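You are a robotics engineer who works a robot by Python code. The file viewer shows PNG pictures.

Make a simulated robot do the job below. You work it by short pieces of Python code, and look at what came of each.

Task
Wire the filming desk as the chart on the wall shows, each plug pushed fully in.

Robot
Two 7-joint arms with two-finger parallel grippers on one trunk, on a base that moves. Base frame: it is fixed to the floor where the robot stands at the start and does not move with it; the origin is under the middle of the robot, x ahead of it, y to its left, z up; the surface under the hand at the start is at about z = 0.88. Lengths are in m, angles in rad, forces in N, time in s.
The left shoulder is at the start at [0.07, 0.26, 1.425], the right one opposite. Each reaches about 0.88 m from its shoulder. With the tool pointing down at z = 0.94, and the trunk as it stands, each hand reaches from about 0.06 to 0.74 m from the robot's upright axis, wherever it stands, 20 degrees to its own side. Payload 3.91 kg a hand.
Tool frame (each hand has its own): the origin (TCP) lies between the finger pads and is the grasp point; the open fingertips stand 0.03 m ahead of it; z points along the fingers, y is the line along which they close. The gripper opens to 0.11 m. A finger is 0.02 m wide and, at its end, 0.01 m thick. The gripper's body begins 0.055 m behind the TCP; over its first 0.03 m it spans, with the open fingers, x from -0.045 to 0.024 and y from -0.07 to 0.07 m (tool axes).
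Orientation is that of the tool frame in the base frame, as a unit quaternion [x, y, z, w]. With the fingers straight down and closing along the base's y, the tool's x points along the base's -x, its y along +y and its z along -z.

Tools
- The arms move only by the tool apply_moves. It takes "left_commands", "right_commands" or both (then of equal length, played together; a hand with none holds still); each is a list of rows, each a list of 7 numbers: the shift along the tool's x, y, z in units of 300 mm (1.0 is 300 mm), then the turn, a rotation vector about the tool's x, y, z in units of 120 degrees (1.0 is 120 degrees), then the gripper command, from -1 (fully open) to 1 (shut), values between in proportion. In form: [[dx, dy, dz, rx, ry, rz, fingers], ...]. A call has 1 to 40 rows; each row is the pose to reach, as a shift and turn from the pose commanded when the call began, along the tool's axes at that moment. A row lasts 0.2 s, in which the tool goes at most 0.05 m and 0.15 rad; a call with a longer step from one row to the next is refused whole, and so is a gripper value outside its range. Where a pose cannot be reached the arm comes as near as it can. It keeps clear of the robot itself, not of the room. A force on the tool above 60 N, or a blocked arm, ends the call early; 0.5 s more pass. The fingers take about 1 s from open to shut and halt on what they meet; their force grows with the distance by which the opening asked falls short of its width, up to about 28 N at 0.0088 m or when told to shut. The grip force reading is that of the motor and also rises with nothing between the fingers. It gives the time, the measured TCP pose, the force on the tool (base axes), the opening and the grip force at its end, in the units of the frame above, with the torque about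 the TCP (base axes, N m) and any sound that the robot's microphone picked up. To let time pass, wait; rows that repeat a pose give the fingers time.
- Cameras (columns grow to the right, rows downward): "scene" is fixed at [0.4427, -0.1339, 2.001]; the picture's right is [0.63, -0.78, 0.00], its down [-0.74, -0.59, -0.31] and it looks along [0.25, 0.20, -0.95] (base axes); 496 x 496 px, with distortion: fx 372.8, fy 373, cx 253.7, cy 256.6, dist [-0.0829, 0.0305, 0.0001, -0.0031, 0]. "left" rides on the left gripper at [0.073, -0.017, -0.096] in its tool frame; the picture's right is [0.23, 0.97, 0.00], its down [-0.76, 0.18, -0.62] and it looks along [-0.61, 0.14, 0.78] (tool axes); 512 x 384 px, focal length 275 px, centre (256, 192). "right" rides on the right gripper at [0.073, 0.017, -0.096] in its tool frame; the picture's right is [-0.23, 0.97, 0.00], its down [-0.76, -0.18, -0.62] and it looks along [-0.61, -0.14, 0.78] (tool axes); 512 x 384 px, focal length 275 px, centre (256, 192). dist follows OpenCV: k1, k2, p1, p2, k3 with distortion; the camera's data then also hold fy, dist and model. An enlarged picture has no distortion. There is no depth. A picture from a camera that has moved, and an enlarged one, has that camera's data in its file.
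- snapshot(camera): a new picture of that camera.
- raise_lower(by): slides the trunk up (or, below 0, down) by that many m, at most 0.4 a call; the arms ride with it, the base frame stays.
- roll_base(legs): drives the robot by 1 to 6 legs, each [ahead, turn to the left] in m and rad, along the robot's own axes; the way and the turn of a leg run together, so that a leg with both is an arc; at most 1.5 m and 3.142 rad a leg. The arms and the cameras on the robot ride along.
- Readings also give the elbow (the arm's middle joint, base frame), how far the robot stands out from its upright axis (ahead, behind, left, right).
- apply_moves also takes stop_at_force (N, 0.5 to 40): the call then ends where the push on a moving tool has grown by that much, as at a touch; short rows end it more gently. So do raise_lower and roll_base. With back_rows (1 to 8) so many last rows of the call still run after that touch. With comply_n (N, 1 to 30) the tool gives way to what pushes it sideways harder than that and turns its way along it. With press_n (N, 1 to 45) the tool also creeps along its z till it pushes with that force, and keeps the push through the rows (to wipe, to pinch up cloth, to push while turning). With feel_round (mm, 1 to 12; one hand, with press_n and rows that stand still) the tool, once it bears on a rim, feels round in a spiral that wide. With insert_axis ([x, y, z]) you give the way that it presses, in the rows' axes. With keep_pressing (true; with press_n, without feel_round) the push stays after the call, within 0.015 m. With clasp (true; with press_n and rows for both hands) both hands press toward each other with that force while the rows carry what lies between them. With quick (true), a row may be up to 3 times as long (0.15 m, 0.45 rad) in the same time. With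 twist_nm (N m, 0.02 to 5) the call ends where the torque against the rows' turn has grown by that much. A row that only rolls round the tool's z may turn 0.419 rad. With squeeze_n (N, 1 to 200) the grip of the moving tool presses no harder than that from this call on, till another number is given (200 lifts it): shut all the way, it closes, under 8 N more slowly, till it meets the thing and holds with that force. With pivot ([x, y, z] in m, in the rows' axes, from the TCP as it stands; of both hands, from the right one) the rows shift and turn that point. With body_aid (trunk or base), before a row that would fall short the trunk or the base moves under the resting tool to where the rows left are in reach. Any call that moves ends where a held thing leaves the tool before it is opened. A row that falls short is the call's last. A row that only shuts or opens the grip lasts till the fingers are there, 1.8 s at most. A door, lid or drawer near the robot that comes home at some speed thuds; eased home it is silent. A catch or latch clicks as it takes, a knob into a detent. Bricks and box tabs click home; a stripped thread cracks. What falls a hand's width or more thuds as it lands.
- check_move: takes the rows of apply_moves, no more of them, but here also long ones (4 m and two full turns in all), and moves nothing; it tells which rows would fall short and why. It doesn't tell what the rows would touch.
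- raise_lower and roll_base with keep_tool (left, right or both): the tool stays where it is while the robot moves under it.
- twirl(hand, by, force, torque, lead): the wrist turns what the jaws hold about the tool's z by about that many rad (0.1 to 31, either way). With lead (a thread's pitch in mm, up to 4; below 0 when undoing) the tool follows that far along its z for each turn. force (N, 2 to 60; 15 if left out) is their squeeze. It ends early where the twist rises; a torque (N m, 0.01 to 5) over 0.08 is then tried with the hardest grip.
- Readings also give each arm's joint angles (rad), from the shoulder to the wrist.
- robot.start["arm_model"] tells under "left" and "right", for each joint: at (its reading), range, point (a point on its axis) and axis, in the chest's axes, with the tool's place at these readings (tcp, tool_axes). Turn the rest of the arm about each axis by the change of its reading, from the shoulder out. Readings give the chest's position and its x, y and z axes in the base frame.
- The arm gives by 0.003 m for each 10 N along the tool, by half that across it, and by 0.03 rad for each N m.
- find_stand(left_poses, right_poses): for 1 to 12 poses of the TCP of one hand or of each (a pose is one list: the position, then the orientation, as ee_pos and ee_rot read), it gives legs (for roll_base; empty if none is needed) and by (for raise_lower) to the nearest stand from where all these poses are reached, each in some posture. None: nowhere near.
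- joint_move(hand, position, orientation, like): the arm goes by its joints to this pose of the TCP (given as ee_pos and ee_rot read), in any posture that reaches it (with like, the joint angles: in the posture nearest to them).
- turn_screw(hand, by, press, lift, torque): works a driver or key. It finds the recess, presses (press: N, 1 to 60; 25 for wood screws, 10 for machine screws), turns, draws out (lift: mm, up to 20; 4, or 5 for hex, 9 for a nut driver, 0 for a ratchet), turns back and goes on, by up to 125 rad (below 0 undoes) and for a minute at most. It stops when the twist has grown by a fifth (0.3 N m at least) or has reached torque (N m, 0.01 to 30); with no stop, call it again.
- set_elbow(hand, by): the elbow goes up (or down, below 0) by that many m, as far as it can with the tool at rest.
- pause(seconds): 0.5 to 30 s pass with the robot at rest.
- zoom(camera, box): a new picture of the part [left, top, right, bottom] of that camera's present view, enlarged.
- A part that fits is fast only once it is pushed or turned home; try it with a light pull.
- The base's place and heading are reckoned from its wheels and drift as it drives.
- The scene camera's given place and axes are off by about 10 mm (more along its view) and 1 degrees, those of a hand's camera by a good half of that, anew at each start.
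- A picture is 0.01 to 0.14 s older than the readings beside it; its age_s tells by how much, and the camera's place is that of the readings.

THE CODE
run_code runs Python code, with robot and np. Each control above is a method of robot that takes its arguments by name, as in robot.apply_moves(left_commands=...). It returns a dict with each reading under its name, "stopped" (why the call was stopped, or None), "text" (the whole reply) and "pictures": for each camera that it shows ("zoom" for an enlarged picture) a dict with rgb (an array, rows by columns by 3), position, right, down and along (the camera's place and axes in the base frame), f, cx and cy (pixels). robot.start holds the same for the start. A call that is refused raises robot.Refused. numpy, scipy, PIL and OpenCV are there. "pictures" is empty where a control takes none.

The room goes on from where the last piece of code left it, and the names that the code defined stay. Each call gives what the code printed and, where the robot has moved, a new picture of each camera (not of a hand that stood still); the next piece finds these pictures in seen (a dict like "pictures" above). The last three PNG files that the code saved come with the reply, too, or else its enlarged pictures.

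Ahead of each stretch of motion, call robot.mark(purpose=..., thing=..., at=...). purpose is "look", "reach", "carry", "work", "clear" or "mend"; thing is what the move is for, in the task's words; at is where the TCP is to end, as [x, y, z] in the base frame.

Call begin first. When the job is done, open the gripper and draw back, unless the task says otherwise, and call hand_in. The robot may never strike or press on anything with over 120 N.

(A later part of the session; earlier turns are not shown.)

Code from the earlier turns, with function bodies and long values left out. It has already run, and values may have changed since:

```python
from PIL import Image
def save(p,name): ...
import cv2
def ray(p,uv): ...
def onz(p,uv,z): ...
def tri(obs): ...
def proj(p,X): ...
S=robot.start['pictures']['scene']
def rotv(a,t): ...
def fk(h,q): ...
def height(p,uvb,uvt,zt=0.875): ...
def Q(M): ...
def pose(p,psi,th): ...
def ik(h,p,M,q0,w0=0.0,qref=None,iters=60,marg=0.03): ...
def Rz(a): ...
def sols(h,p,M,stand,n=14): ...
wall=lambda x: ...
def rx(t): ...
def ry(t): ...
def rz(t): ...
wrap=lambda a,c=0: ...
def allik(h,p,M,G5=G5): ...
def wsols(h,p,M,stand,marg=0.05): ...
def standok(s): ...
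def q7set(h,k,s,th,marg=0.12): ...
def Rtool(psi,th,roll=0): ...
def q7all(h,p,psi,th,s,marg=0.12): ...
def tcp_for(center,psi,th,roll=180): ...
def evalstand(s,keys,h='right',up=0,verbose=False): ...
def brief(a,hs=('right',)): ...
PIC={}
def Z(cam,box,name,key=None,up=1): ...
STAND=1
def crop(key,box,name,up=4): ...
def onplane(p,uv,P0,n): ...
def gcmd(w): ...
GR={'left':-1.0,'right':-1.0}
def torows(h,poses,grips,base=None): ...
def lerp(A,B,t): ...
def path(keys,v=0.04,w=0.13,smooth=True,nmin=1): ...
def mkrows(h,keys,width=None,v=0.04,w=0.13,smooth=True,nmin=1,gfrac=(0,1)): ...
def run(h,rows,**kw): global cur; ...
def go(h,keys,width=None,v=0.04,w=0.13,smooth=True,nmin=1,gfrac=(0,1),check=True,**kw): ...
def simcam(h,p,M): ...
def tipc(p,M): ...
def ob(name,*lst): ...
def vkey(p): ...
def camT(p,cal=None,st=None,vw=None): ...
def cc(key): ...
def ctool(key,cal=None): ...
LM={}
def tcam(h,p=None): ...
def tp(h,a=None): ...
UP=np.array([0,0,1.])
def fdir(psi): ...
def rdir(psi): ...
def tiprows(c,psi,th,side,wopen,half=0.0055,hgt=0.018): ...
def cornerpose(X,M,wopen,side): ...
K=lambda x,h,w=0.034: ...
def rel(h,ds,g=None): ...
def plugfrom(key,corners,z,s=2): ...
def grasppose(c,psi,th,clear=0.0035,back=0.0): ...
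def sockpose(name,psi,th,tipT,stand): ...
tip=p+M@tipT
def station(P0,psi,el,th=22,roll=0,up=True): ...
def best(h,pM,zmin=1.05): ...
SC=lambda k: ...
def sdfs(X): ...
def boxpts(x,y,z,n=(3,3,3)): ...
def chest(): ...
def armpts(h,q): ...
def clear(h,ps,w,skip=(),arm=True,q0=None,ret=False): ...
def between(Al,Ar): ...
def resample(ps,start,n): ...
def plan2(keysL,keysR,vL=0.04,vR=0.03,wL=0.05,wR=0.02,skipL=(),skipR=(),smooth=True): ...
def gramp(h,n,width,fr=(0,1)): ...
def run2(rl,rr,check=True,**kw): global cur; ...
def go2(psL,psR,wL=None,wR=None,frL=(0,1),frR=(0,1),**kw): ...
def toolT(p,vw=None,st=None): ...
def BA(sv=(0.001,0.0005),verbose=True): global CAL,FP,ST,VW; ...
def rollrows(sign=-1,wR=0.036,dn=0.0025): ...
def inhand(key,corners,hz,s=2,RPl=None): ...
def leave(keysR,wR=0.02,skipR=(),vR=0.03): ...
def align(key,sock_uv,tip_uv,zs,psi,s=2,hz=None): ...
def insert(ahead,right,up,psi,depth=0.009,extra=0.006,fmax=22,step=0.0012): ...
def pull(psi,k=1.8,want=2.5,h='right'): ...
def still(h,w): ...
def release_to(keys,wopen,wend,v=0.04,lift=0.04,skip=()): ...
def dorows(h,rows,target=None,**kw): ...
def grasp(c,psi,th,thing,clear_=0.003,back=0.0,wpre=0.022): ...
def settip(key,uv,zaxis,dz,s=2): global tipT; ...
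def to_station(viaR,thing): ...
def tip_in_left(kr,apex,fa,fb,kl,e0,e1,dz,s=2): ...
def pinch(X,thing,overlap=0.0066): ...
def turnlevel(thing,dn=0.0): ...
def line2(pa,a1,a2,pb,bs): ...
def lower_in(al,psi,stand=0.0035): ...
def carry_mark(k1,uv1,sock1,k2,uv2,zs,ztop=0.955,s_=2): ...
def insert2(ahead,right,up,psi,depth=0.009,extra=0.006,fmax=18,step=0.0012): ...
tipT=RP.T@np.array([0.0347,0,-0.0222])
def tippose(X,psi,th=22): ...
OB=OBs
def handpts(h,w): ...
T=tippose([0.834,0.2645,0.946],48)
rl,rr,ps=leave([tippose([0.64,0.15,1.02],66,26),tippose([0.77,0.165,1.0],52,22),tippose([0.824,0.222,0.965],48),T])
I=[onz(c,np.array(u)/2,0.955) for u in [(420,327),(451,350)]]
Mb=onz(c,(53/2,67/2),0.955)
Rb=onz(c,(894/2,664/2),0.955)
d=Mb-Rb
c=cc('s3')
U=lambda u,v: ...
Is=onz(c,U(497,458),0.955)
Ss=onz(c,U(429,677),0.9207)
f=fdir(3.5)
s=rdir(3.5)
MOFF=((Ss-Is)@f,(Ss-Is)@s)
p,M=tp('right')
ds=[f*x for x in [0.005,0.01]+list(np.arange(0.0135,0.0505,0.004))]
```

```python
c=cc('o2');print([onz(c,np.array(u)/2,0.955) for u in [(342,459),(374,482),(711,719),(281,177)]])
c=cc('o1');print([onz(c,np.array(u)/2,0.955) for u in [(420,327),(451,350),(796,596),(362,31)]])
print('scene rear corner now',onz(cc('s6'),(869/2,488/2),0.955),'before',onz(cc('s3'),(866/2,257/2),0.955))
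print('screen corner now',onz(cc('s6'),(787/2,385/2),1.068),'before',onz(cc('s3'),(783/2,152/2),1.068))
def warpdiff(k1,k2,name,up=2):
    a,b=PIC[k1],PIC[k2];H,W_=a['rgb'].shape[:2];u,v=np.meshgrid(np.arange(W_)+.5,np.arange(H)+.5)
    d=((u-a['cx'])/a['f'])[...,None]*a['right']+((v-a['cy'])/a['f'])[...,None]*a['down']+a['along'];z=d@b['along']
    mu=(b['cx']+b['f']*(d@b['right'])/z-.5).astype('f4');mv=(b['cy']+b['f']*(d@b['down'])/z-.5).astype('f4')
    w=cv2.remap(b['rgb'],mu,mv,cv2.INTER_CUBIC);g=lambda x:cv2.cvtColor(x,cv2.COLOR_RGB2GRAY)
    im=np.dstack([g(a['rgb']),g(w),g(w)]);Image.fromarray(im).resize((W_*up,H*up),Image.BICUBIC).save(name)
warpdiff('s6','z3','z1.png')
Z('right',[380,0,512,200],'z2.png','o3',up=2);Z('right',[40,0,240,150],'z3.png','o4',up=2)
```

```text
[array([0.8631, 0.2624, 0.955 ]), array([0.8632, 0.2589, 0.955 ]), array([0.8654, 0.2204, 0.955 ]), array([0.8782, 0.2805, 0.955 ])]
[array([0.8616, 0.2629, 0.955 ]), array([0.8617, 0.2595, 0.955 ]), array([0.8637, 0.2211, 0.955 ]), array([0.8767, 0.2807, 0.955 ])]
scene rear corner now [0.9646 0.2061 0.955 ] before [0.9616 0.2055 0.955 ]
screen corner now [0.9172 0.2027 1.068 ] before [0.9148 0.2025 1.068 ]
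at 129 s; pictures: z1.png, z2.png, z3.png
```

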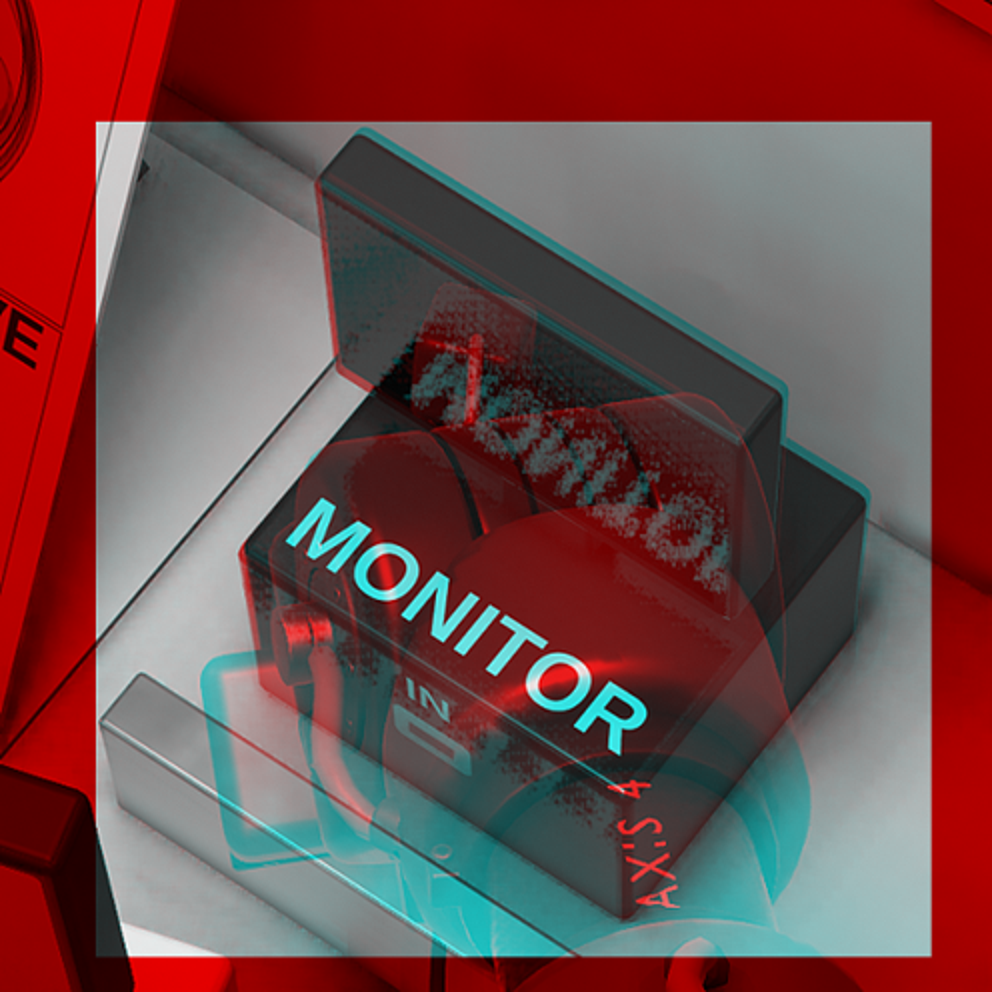

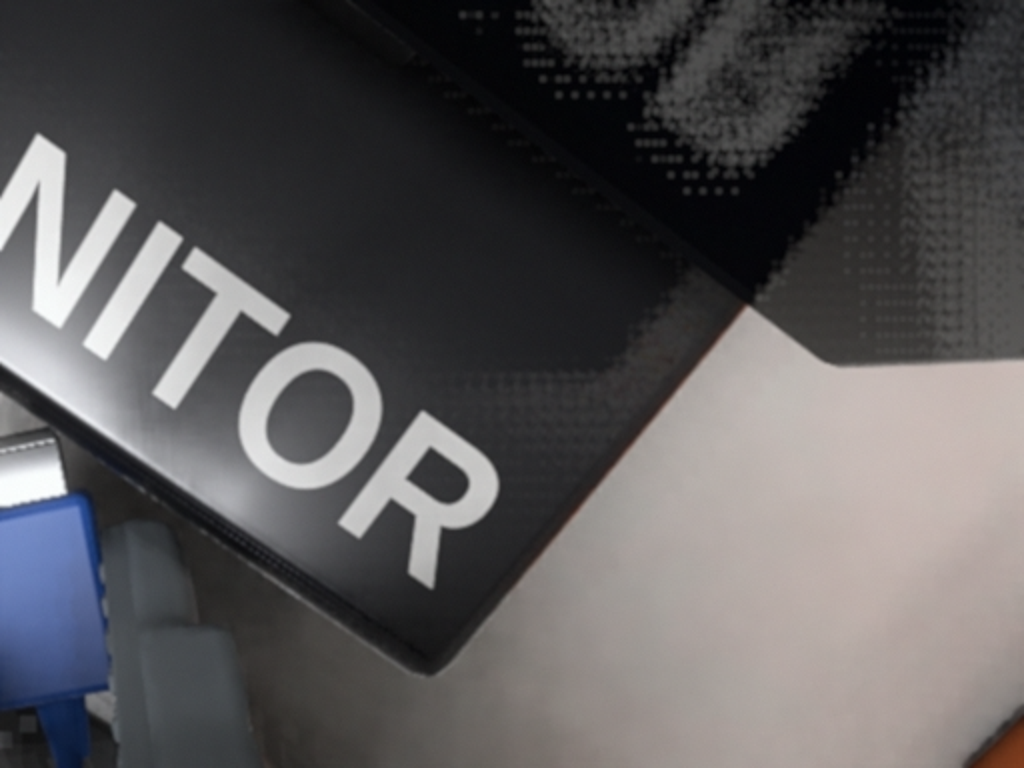

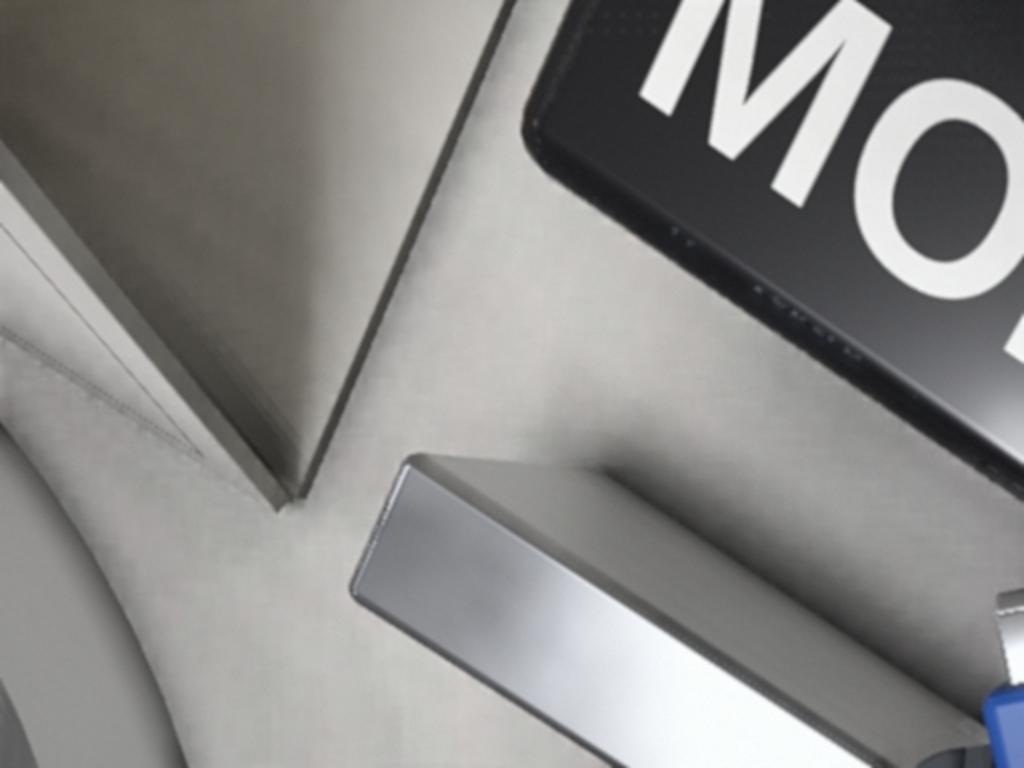

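```python
c=cc('o4');print('rail rear edge',[onz(c,np.array(u)/2,0.929) for u in [(430,460),(870,765)]])
p,M=tp('right')
ds=[f*x for x in np.arange(0.003,0.0345,0.003)]
a=run('right',rel('right',ds),stop_at_force=24);print('travel',(tp('right')[0]-p)@f,(tp('right')[0]-p)@s)
Z('right',[200,0,400,150],'z1.png','o5',up=2);Z('scene',[200,130,283,213],'z2.png','s7',up=2)
```

```text
rail rear edge [array([0.814 , 0.3307, 0.929 ]), array([0.8159, 0.2712, 0.929 ])]
t=131.5 stop=None 
 right p=[0.8544 0.2419 0.9674] F=[-6.9 -1.9  0.6] T=[-0.05  0.09  0.1 ] w=0.0186 gf=28.0 q=[ 1.28  0.29 -1.81  1.06 -0.78 -0.08 -1.6 ] E=[0.638 0.022 1.312]
right joints allow a turn about the tool's z of: [6.283, -1.92]
travel 0.029988962639544106 -7.788838802455945e-05
at 132 s; pictures: scene, right, z1.png, z2.png
```

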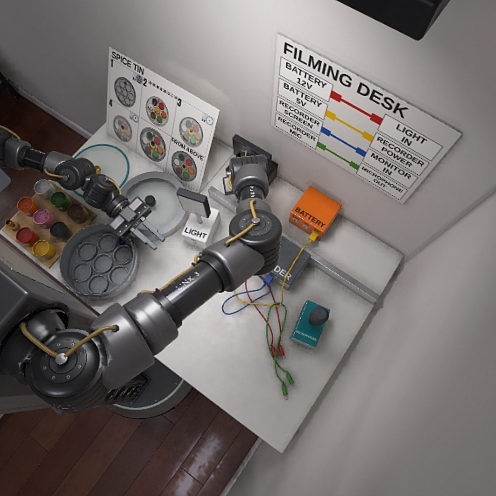

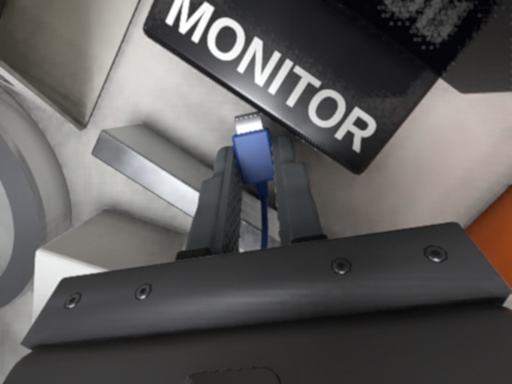

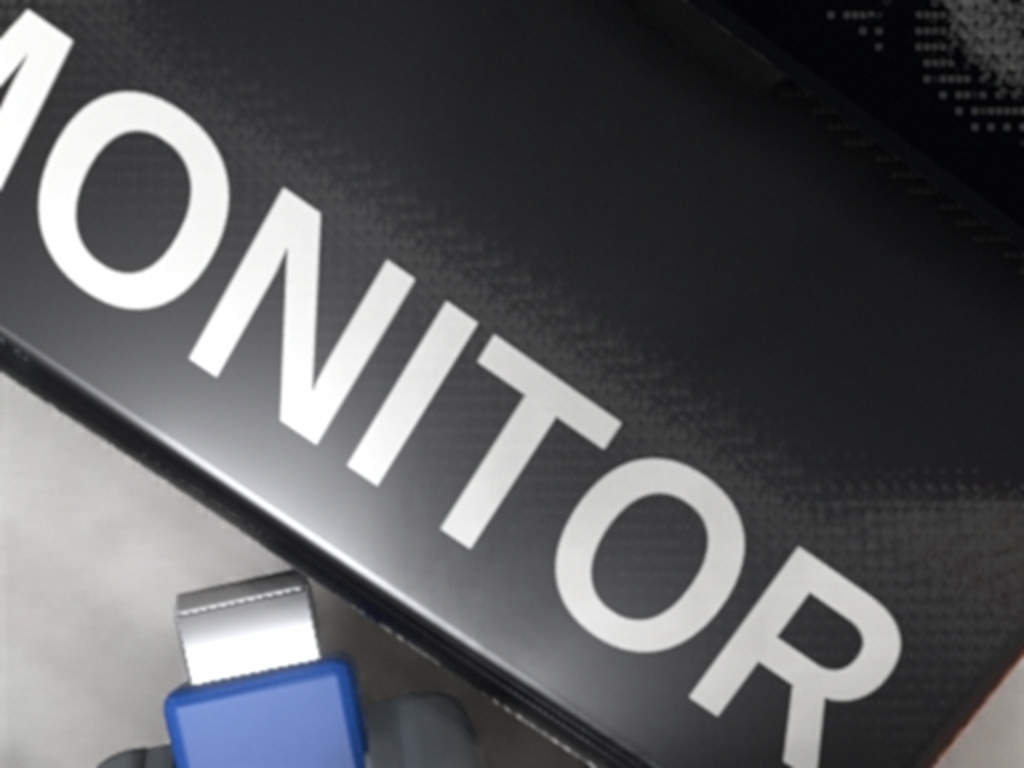

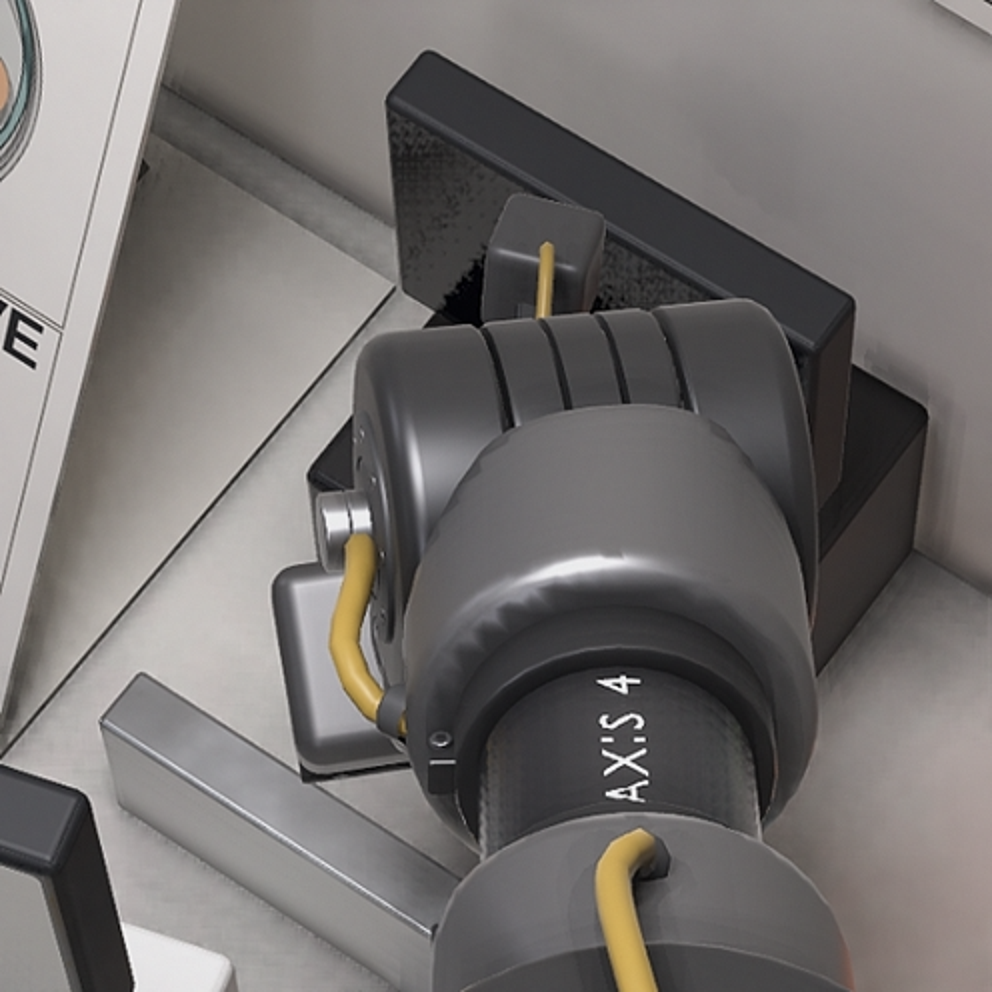

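```python
from PIL import Image
for c_ in ('scene','right','left'):
    a=robot.snapshot(camera=c_);PIC['s_'+c_]=a['pictures'][c_]
    im=Image.fromarray(a['pictures'][c_]['rgb']);im=im.resize((im.width*2,im.height*2),Image.LANCZOS);im.save('/tmp/s_%s.png'%c_)
print(a['text'])
print(MOFF, tipT)
```

```text
taken
(np.float64(-0.01090558294557313), np.float64(-0.002346821529559785)) [0.0239 0.     0.0336]
at 132 s; pictures: s_scene.png, s_right.png, s_left.png
```

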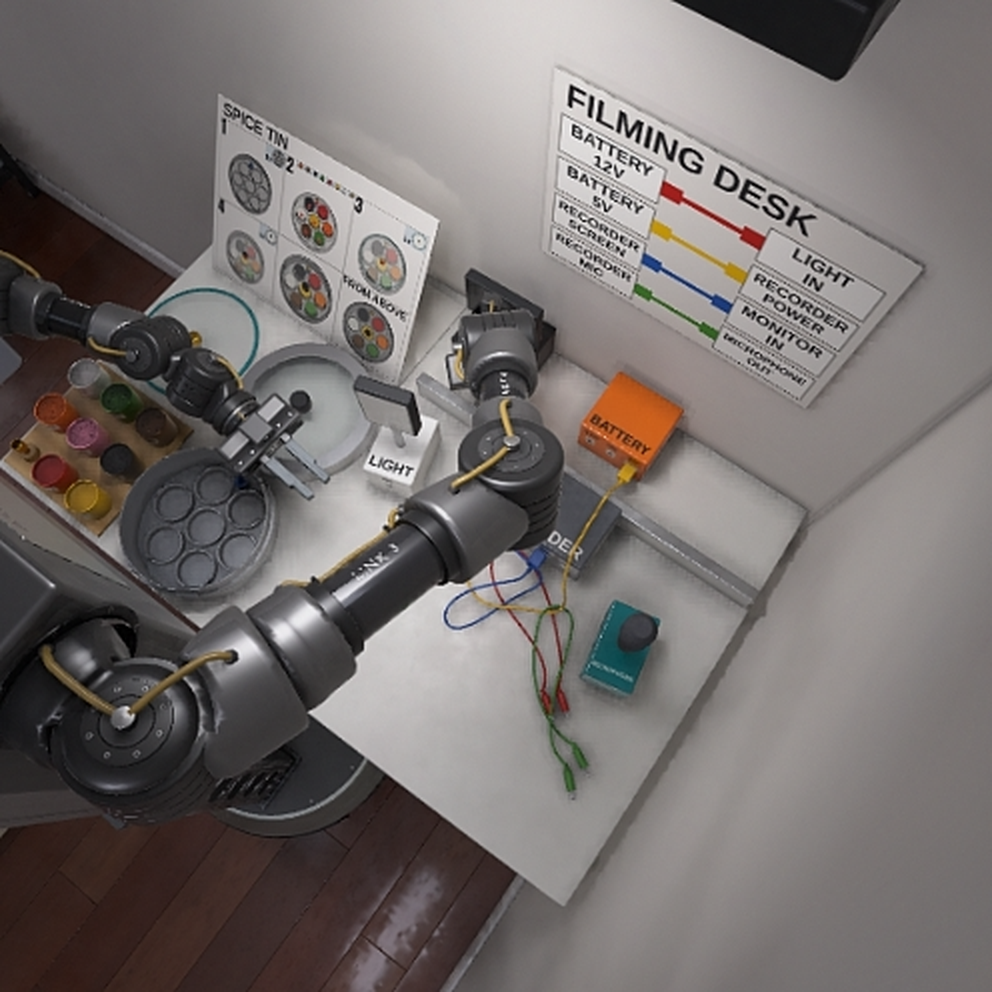

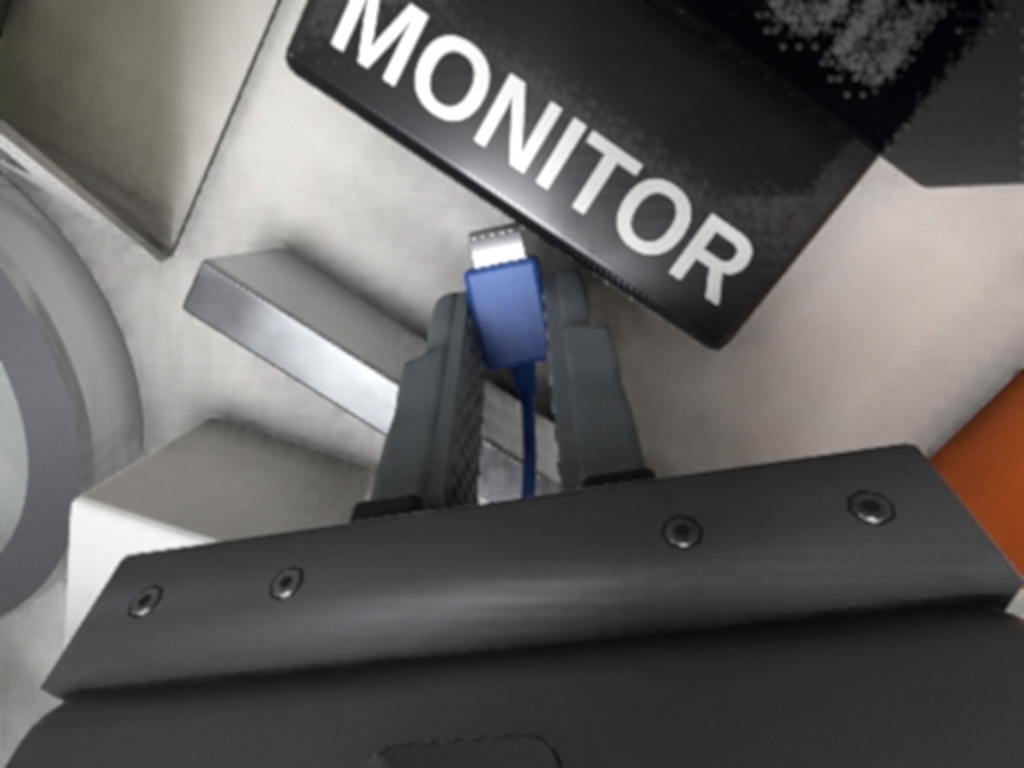

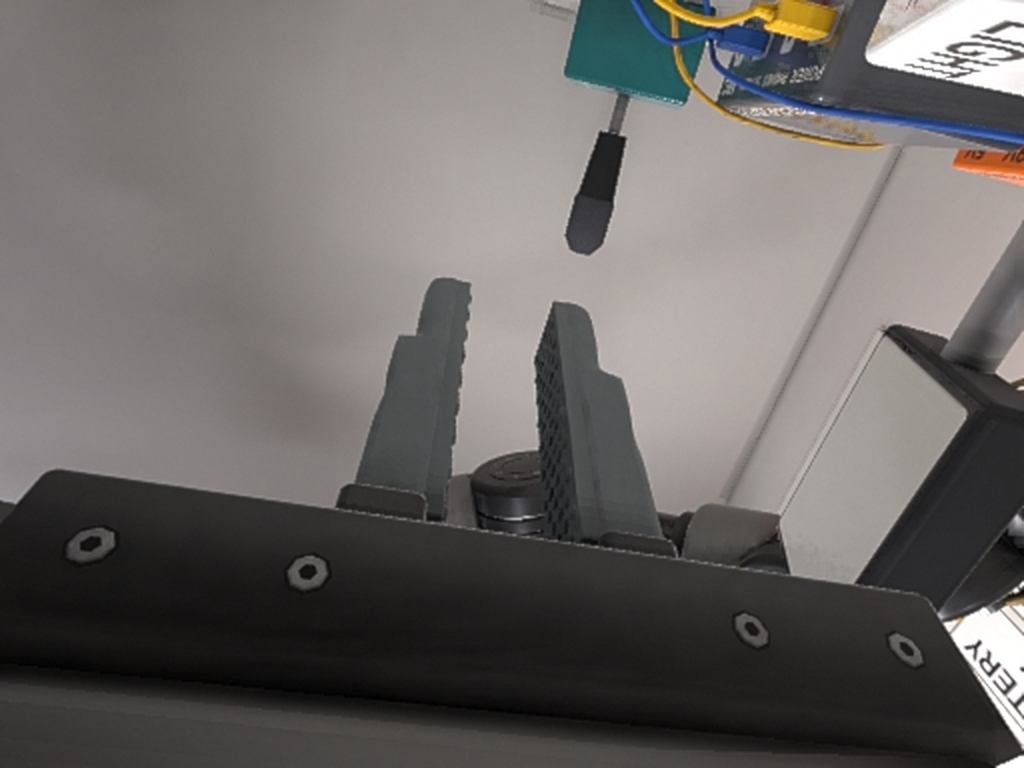

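```python
c=cc('o5')
Ib=np.mean([onz(c,np.array(u)/2,0.955) for u in [(346,465),(379,487)]],0)
Rl=onz(c,np.array((717,718))/2,0.955)
c2=cc('s_right')
A_=onz(c2,np.array((290,66))/2,0.955);B_=onz(c2,np.array((716,349))/2,0.955)
print(Ib,Rl,np.degrees(np.arctan2(*(Ib-Rl)[1::-1]))-90, A_,B_,np.degrees(np.arctan2(*(A_-B_)[1::-1]))-90)
psiM=3.5
S=Ib+MOFF[0]*fdir(psiM)+MOFF[1]*rdir(psiM);S[2]=0.9207;print(S)
LM['MON']=S
OB['mon']=('b',0.903+0.034,0.264+0.002,0.055,0.063,3.7,0.88,0.955);OB['screen']=('b',0.903+0.034,0.262+0.002,0.01,0.063,3.7,0.982,1.07)
p,M=tp('right');tip=p+M@tipT;print('tip now',tip)
for so in (0.006,0.008,0.010):
    K1=tippose(S-so*fdir(psiM)+UP*(tip[2]-S[2]),psiM);K2=tippose(S-0.0035*fdir(psiM),psiM);K3=tippose(S+0.009*fdir(psiM),psiM)
    ps=path([(p,M),K1]);clear('right',ps,0.0186,skip=('mon',));clear('right',path([K1,K2,K3],smooth=False),0.0186,skip=('mon',))
    print(K1[0],K2[0])
```

```text
Traceback (most recent call last):
  File "code95", line 5, in <module>
    c2=cc('s_right')
  File "code35", line 42, in cc
    o,C=camT(p);q=dict(p);q.update(position=o,right=C[:,0],down=C[:,1],along=C[:,2]);return q
        ~~~~^^^
  File "code35", line 34, in camT
    d=cal[p['cam']];o=o+C@d[3:];C=C@R.from_rotvec(d[:3]).as_matrix()
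          ~^^^^^^^
KeyError: 'cam'
at 132 s; pictures: none, as the robot has not moved
```

```python
def S_(cam,key=None,up=2):
    a=robot.snapshot(camera=cam);p=a['pictures'][cam];p['cam']=cam;p['stand']=STAND;PIC[key or 's_'+cam]=p
    im=Image.fromarray(p['rgb']);im.resize((im.width*up,im.height*up),Image.LANCZOS).save('/tmp/%s.png'%(key or 's_'+cam));return p
for k in('scene','right','left'):PIC['s_'+k]['cam']=k;PIC['s_'+k]['stand']=STAND
c2=cc('s_right')
A_=onz(c2,np.array((290,66))/2,0.955);B_=onz(c2,np.array((716,349))/2,0.955)
print(Ib,Rl,np.degrees(np.arctan2(*(Ib-Rl)[1::-1]))-90, A_,B_,np.degrees(np.arctan2(*(A_-B_)[1::-1]))-90)
psiM=3.5
S=Ib+MOFF[0]*fdir(psiM)+MOFF[1]*rdir(psiM);S[2]=0.9207;print(S)
LM['MON']=S
OB['mon']=('b',0.903+0.034,0.264+0.002,0.055,0.063,3.7,0.88,0.955);OB['screen']=('b',0.903+0.034,0.262+0.002,0.01,0.063,3.7,0.982,1.07)
p,M=tp('right');tip=p+M@tipT;print('tip now',tip)
for so in (0.006,0.008,0.010):
    K1=tippose(S-so*fdir(psiM)+UP*(tip[2]-S[2]),psiM);K2=tippose(S-0.0035*fdir(psiM),psiM);K3=tippose(S+0.009*fdir(psiM),psiM)
    ps=path([(p,M),K1]);clear('right',ps,0.0186,skip=('mon',));clear('right',path([K1,K2,K3],smooth=False),0.0186,skip=('mon',))
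    print(K1[0],K2[0])
```

```text
[0.8934 0.262  0.955 ] [0.8963 0.2217 0.955 ] 4.087634526034137 [0.8797 0.3241 0.955 ] [0.8889 0.2032 0.955 ] 4.390200013489562
[0.8824 0.2637 0.9207]
tip now [0.8776 0.2667 0.9455]
right clear mm: head 13(r6,p168) rail 25(r0,p3) screen 27(r0,p164) light 49(r1,p57) board 50(r7,p147) | ikerr 0.0000 q [ 1.19  0.19 -1.63  1.09 -1.   -0.55 -0.81] E [0.632 0.056 1.288]
right clear mm: head 13(r0,p168) screen 16(r1,p164) rail 22(r0,p45) table 31(r1,p1) light 39(r0,p65) | ikerr 0.0000 q [ 1.16  0.14 -1.64  0.93 -0.91 -0.5  -0.92] E [0.627 0.075 1.275]
[0.8418 0.2612 0.9677] [0.8443 0.2613 0.9429]
right clear mm: head 11(r6,p168) rail 25(r1,p3) screen 27(r0,p164) light 49(r1,p57) board 50(r7,p147) | ikerr 0.0000 q [ 1.19  0.2  -1.63  1.11 -1.   -0.55 -0.8 ] E [0.632 0.054 1.287]
right clear mm: head 13(r0,p168) screen 16(r1,p164) rail 21(r0,p45) table 31(r1,p1) light 39(r0,p65) | ikerr 0.0000 q [ 1.16  0.14 -1.64  0.93 -0.91 -0.5  -0.92] E [0.627 0.075 1.275]
[0.8398 0.261  0.9677] [0.8443 0.2613 0.9429]
right clear mm: head 10(r6,p168) rail 24(r3,p3) screen 27(r0,p164) light 49(r1,p57) board 51(r7,p147) | ikerr 0.0000 q [ 1.19  0.2  -1.63  1.12 -1.   -0.56 -0.8 ] E [0.632 0.053 1.287]
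right clear mm: head 12(r0,p168) screen 16(r1,p164) rail 21(r0,p45) table 31(r1,p1) light 39(r0,p65) | ikerr 0.0000 q [ 1.16  0.14 -1.64  0.93 -0.91 -0.5  -0.92] E [0.627 0.075 1.275]
[0.8378 0.2609 0.9677] [0.8443 0.2613 0.9429]
at 132 s; pictures: none, as the robot has not moved
```

```python
psiM=4.0
p,M=tp('right');f=fdir(psiM);tip=p+M@tipT
K0=tippose(tip-0.004*f,44);K1=tippose(S-0.009*f+UP*0.012,psiM);K2=tippose(S-0.006*f,psiM)
base=(p+0.003*f,M)
ps=path([(p,M),K0,K1,K2],v=0.012,w=0.12,smooth=False)
clear('right',ps,0.0186);print(len(ps))
rows=torows('right',ps,[GR['right']]*len(ps),base=base)
robot.mark(purpose="carry",thing="blue plug to MONITOR IN",at=K2[0].tolist())
a=dorows('right',rows,K2,stop_at_force=12)
Z('right',[170,60,340,188],'/tmp/z1.png','o6',up=2);
```

```text
right clear mm: mon 4(r0,p35) head 8(r6,p168) rail 18(r7,p17) screen 30(r0,p164) table 31(r8,p1) | ikerr 0.0000 q [ 1.16  0.17 -1.65  1.03 -0.92 -0.54 -0.87] E [0.626 0.062 1.274]
9
t=134.0 stop=None 
 right p=[0.8441 0.2625 0.9435] F=[-0.2 -0.6  0.4] T=[-0.04 -0.01  0.04] w=0.0186 gf=28.6 q=[ 1.15  0.18 -1.64  1.03 -0.92 -0.55 -0.88] E=[0.626 0.06  1.272]
right joints allow a turn about the tool's z of: [5.76, -2.793]
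 err mm [2.0542 0.7226 0.7911] rot [-0.0005 -0.0073 -0.0035]
at 134 s; pictures: scene, right, z1.png
```

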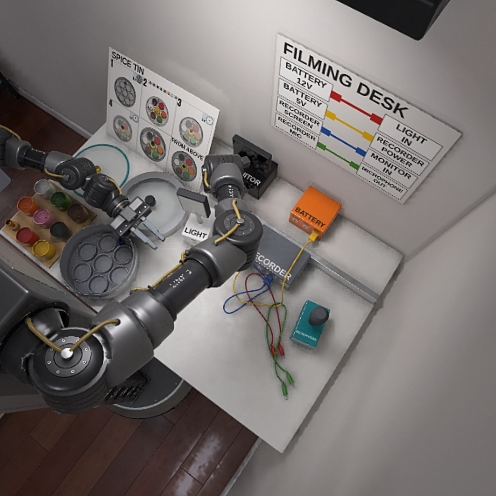

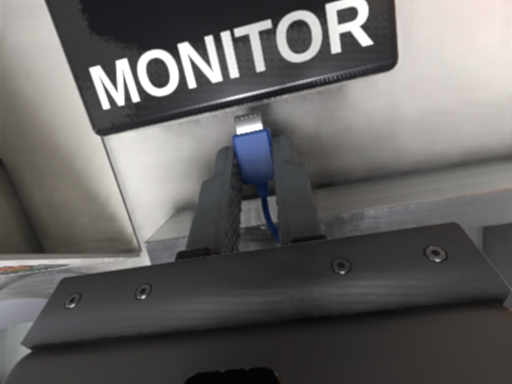

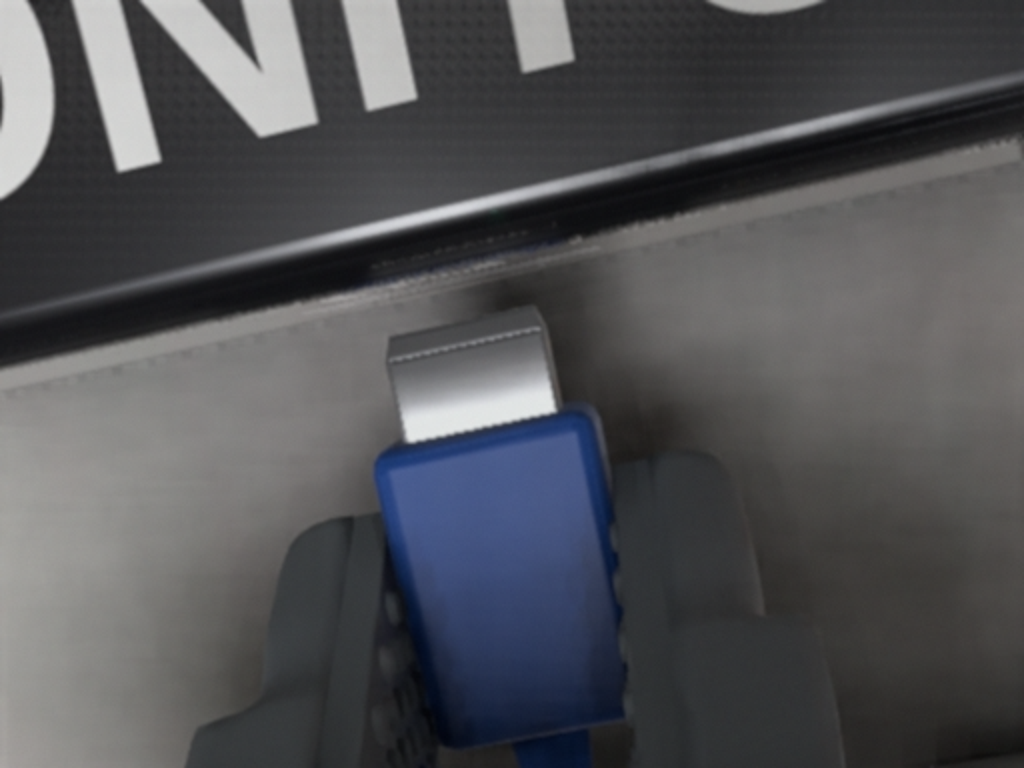

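```python
c=cc('o6');Ib2=np.mean([onz(c,np.array(u)/2,0.955) for u in [(367,110),(416,99)]],0)
Nb=onz(c,np.array((119,173))/2,0.955);Tb=onz(c,np.array((574,61))/2,0.955);print(np.degrees(np.arctan2(*(Nb-Tb)[1::-1]))-90)
S2=Ib2+MOFF[0]*fdir(psiM)+MOFF[1]*rdir(psiM);S2[2]=0.9207;uv=proj(c,S2)*2;print(S2,uv)
al=align('o6',uv,(462,321),0.9207,psiM)
p,M=tcam('right',PIC['o6'])
zt=(p+M@tipT)[2]
T1=onz(c,np.array((389,337))/2,zt);T2=onz(c,np.array((536,305))/2,zt);print('tip width',np.linalg.norm(T1-T2),np.degrees(np.arctan2(*(T1-T2)[1::-1]))-90)
print(onplane(c,np.array((450,268))/2,S2,fdir(psiM)))
```

```text
4.31486860179578
[0.882  0.2634 0.9207] [455.9658 283.4421]
socket [0.882  0.2634 0.9207] tip [0.8788 0.2632 0.9219] model tip [0.8785 0.2632 0.9219] | ahead 0.0032 right 0.0000 up(cam) -0.0012 up(avg) -0.0011
 axis [0.9978 0.0659 0.0079] roll 0.0003842547442893231
tip width 0.013072135450602115 3.899157500295374
[0.8823 0.2585 0.964 ]
at 134 s; pictures: none, as the robot has not moved
```

```python
p,M=tp('right')
robot.mark(purpose="work",thing="blue plug into MONITOR IN",at=(p+fdir(psiM)*0.012).tolist())
a=insert2(al[0],al[1],al[2],psiM,fmax=16)
print(a['text'])
Z('right',[170,60,340,188],'/tmp/z1.png','o7',up=2);
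```

```text
t=137.5 stop=None 
 right p=[0.8561 0.2633 0.9414] F=[-9.3 -1.2  1.4] T=[-0.03  0.2  -0.01] w=0.0186 gf=27.9 q=[ 1.16  0.14 -1.64  0.93 -0.91 -0.5  -0.93] E=[0.628 0.073 1.273]
right joints allow a turn about the tool's z of: [5.585, -2.618]
rows 15 travel past face 0.0089 right -0.0004 up -0.0022
clock: 137.5
left_ee_pos: [0.5509, 0.3058, 1.05]
left_ee_rot: [0.556, 0.542, -0.449, 0.443]
left_contact_force: [0.3, -0.1, -0.3]
left_torque: [-0.01, -0.02, 0.0]
left_width: 0.0201
left_finger_force: 0.0
left_joint angles: [0.686, 0.532, -1.45, 1.834, -0.307, 0.164, 0.661]
left_elbow: [0.4594, 0.7749, 1.1693]
right_ee_pos: [0.8561, 0.2633, 0.9414]
right_ee_rot: [0.981, 0.035, 0.19, -0.007]
right_contact_force: [-9.3, -1.2, 1.4]
right_torque: [-0.03, 0.2, -0.01]
right_width: 0.0186
right_finger_force: 27.9
right_joint angles: [1.159, 0.138, -1.644, 0.932, -0.908, -0.496, -0.93]
right_elbow: [0.6277, 0.0726, 1.2727]
right joints allow a turn about the tool's z of: [5.585, -2.618]
trunk travel left (down, up): [-0.939, 0.001]
robot x, y, heading: [0.1943, 0.3305, 0.062]
stands out: [0.706, 0.284, 0.492, 0.355]
chest position: [0.1945, 0.3315, 1.4279]
chest axes: [[0.9981, 0.0619, 0.001], [-0.0619, 0.9981, 0.0], [-0.001, -0.0001, 1.0]]
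at 138 s; pictures: scene, right, z1.png
```

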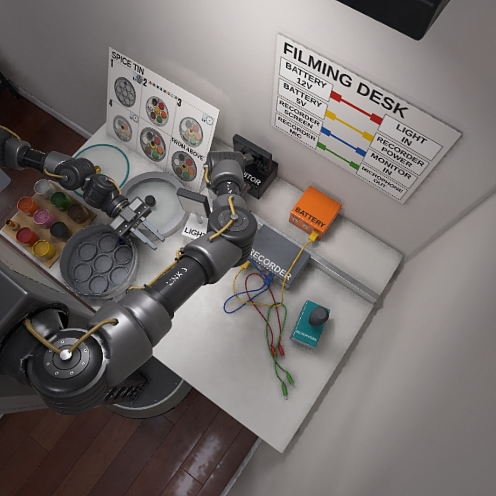

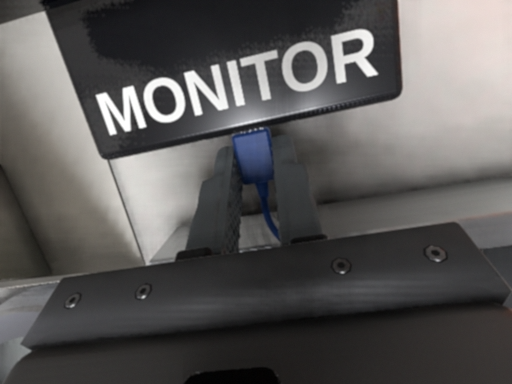

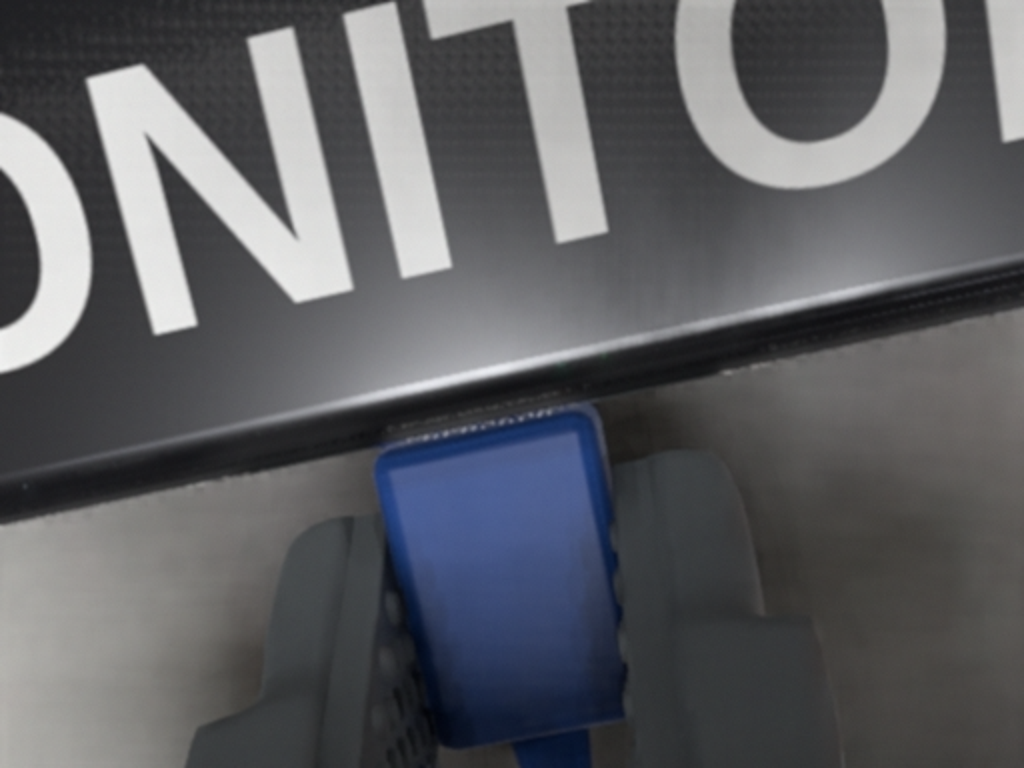

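```python
c=cc('o7');print(np.mean([onz(c,np.array(u)/2,0.955) for u in [(402,279),(452,267)]],0)-Ib2)
f=fdir(psiM)
a=run('right',rel('right',[f*x for x in (0.001,0.002,0.003,0.004,0.005,0.005)]),stop_at_force=12)
Z('right',[170,60,340,188],'/tmp/z1.png','o8',up=2);
```

```text
[0.0015 0.0007 0.    ]
t=139.0 stop=None 
 right p=[0.8582 0.2648 0.9422] F=[-14.3  -0.1  -1. ] T=[ 0.    0.39 -0.04] w=0.0186 gf=27.9 q=[ 1.16  0.13 -1.64  0.9  -0.91 -0.48 -0.94] E=[0.628 0.083 1.272]
right joints allow a turn about the tool's z of: [5.585, -2.618] |heard: snap
at 139 s; pictures: scene, z1.png
```

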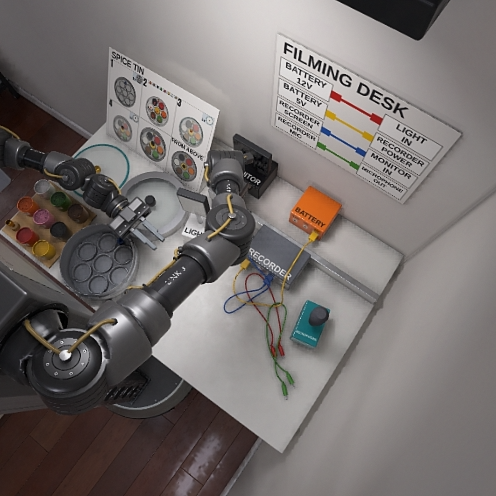

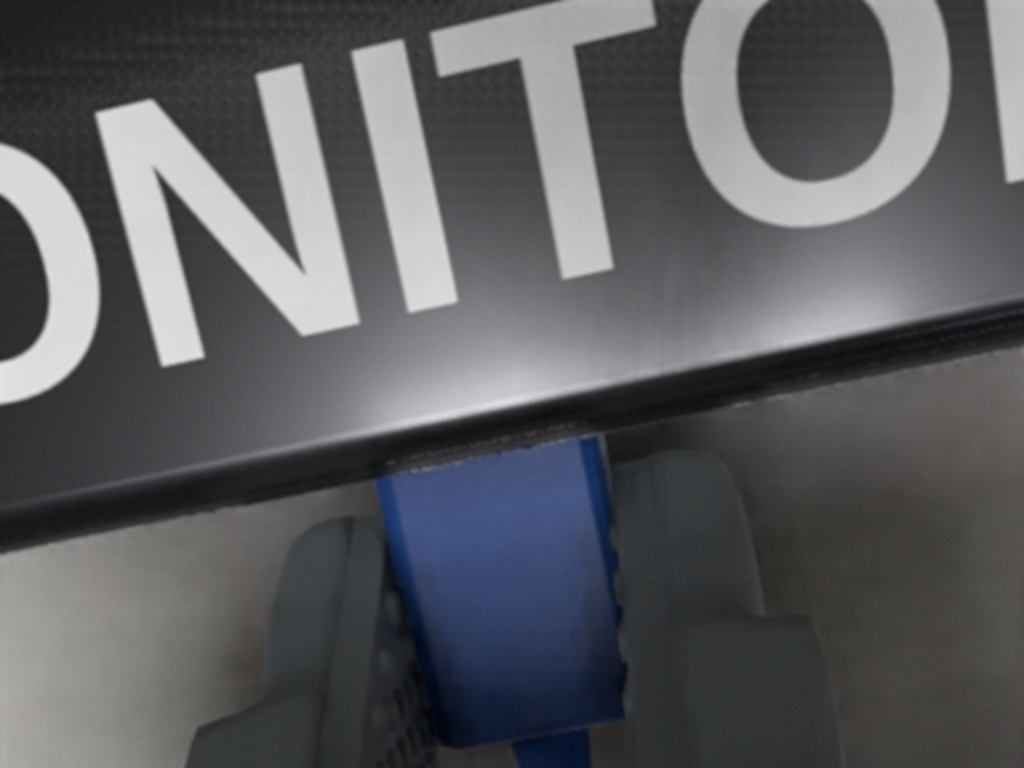

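```python
a=pull(psiM,k=1.9,want=2.5)
Z('right',[170,60,340,188],'/tmp/z1.png','o9',up=2)
Z('scene',[215,265,345,405],'/tmp/z2.png','sc20',up=2)
Z('scene',[255,330,315,405],'/tmp/z3.png','sc21',up=2);
```

```text
t=140.1 stop=None 
 right p=[0.8577 0.2648 0.9418] F=[ 2.2  2.7 -3.2] T=[0.06 0.08 0.03] w=0.0186 gf=27.9 q=[ 1.16  0.14 -1.64  0.95 -0.9  -0.51 -0.92] E=[0.629 0.071 1.272]
right joints allow a turn about the tool's z of: [5.585, -2.793]
commanded back 0.0088 moved -0.0006 pull 2.4 N
at 140 s; pictures: scene, z1.png, z2.png, z3.png
```

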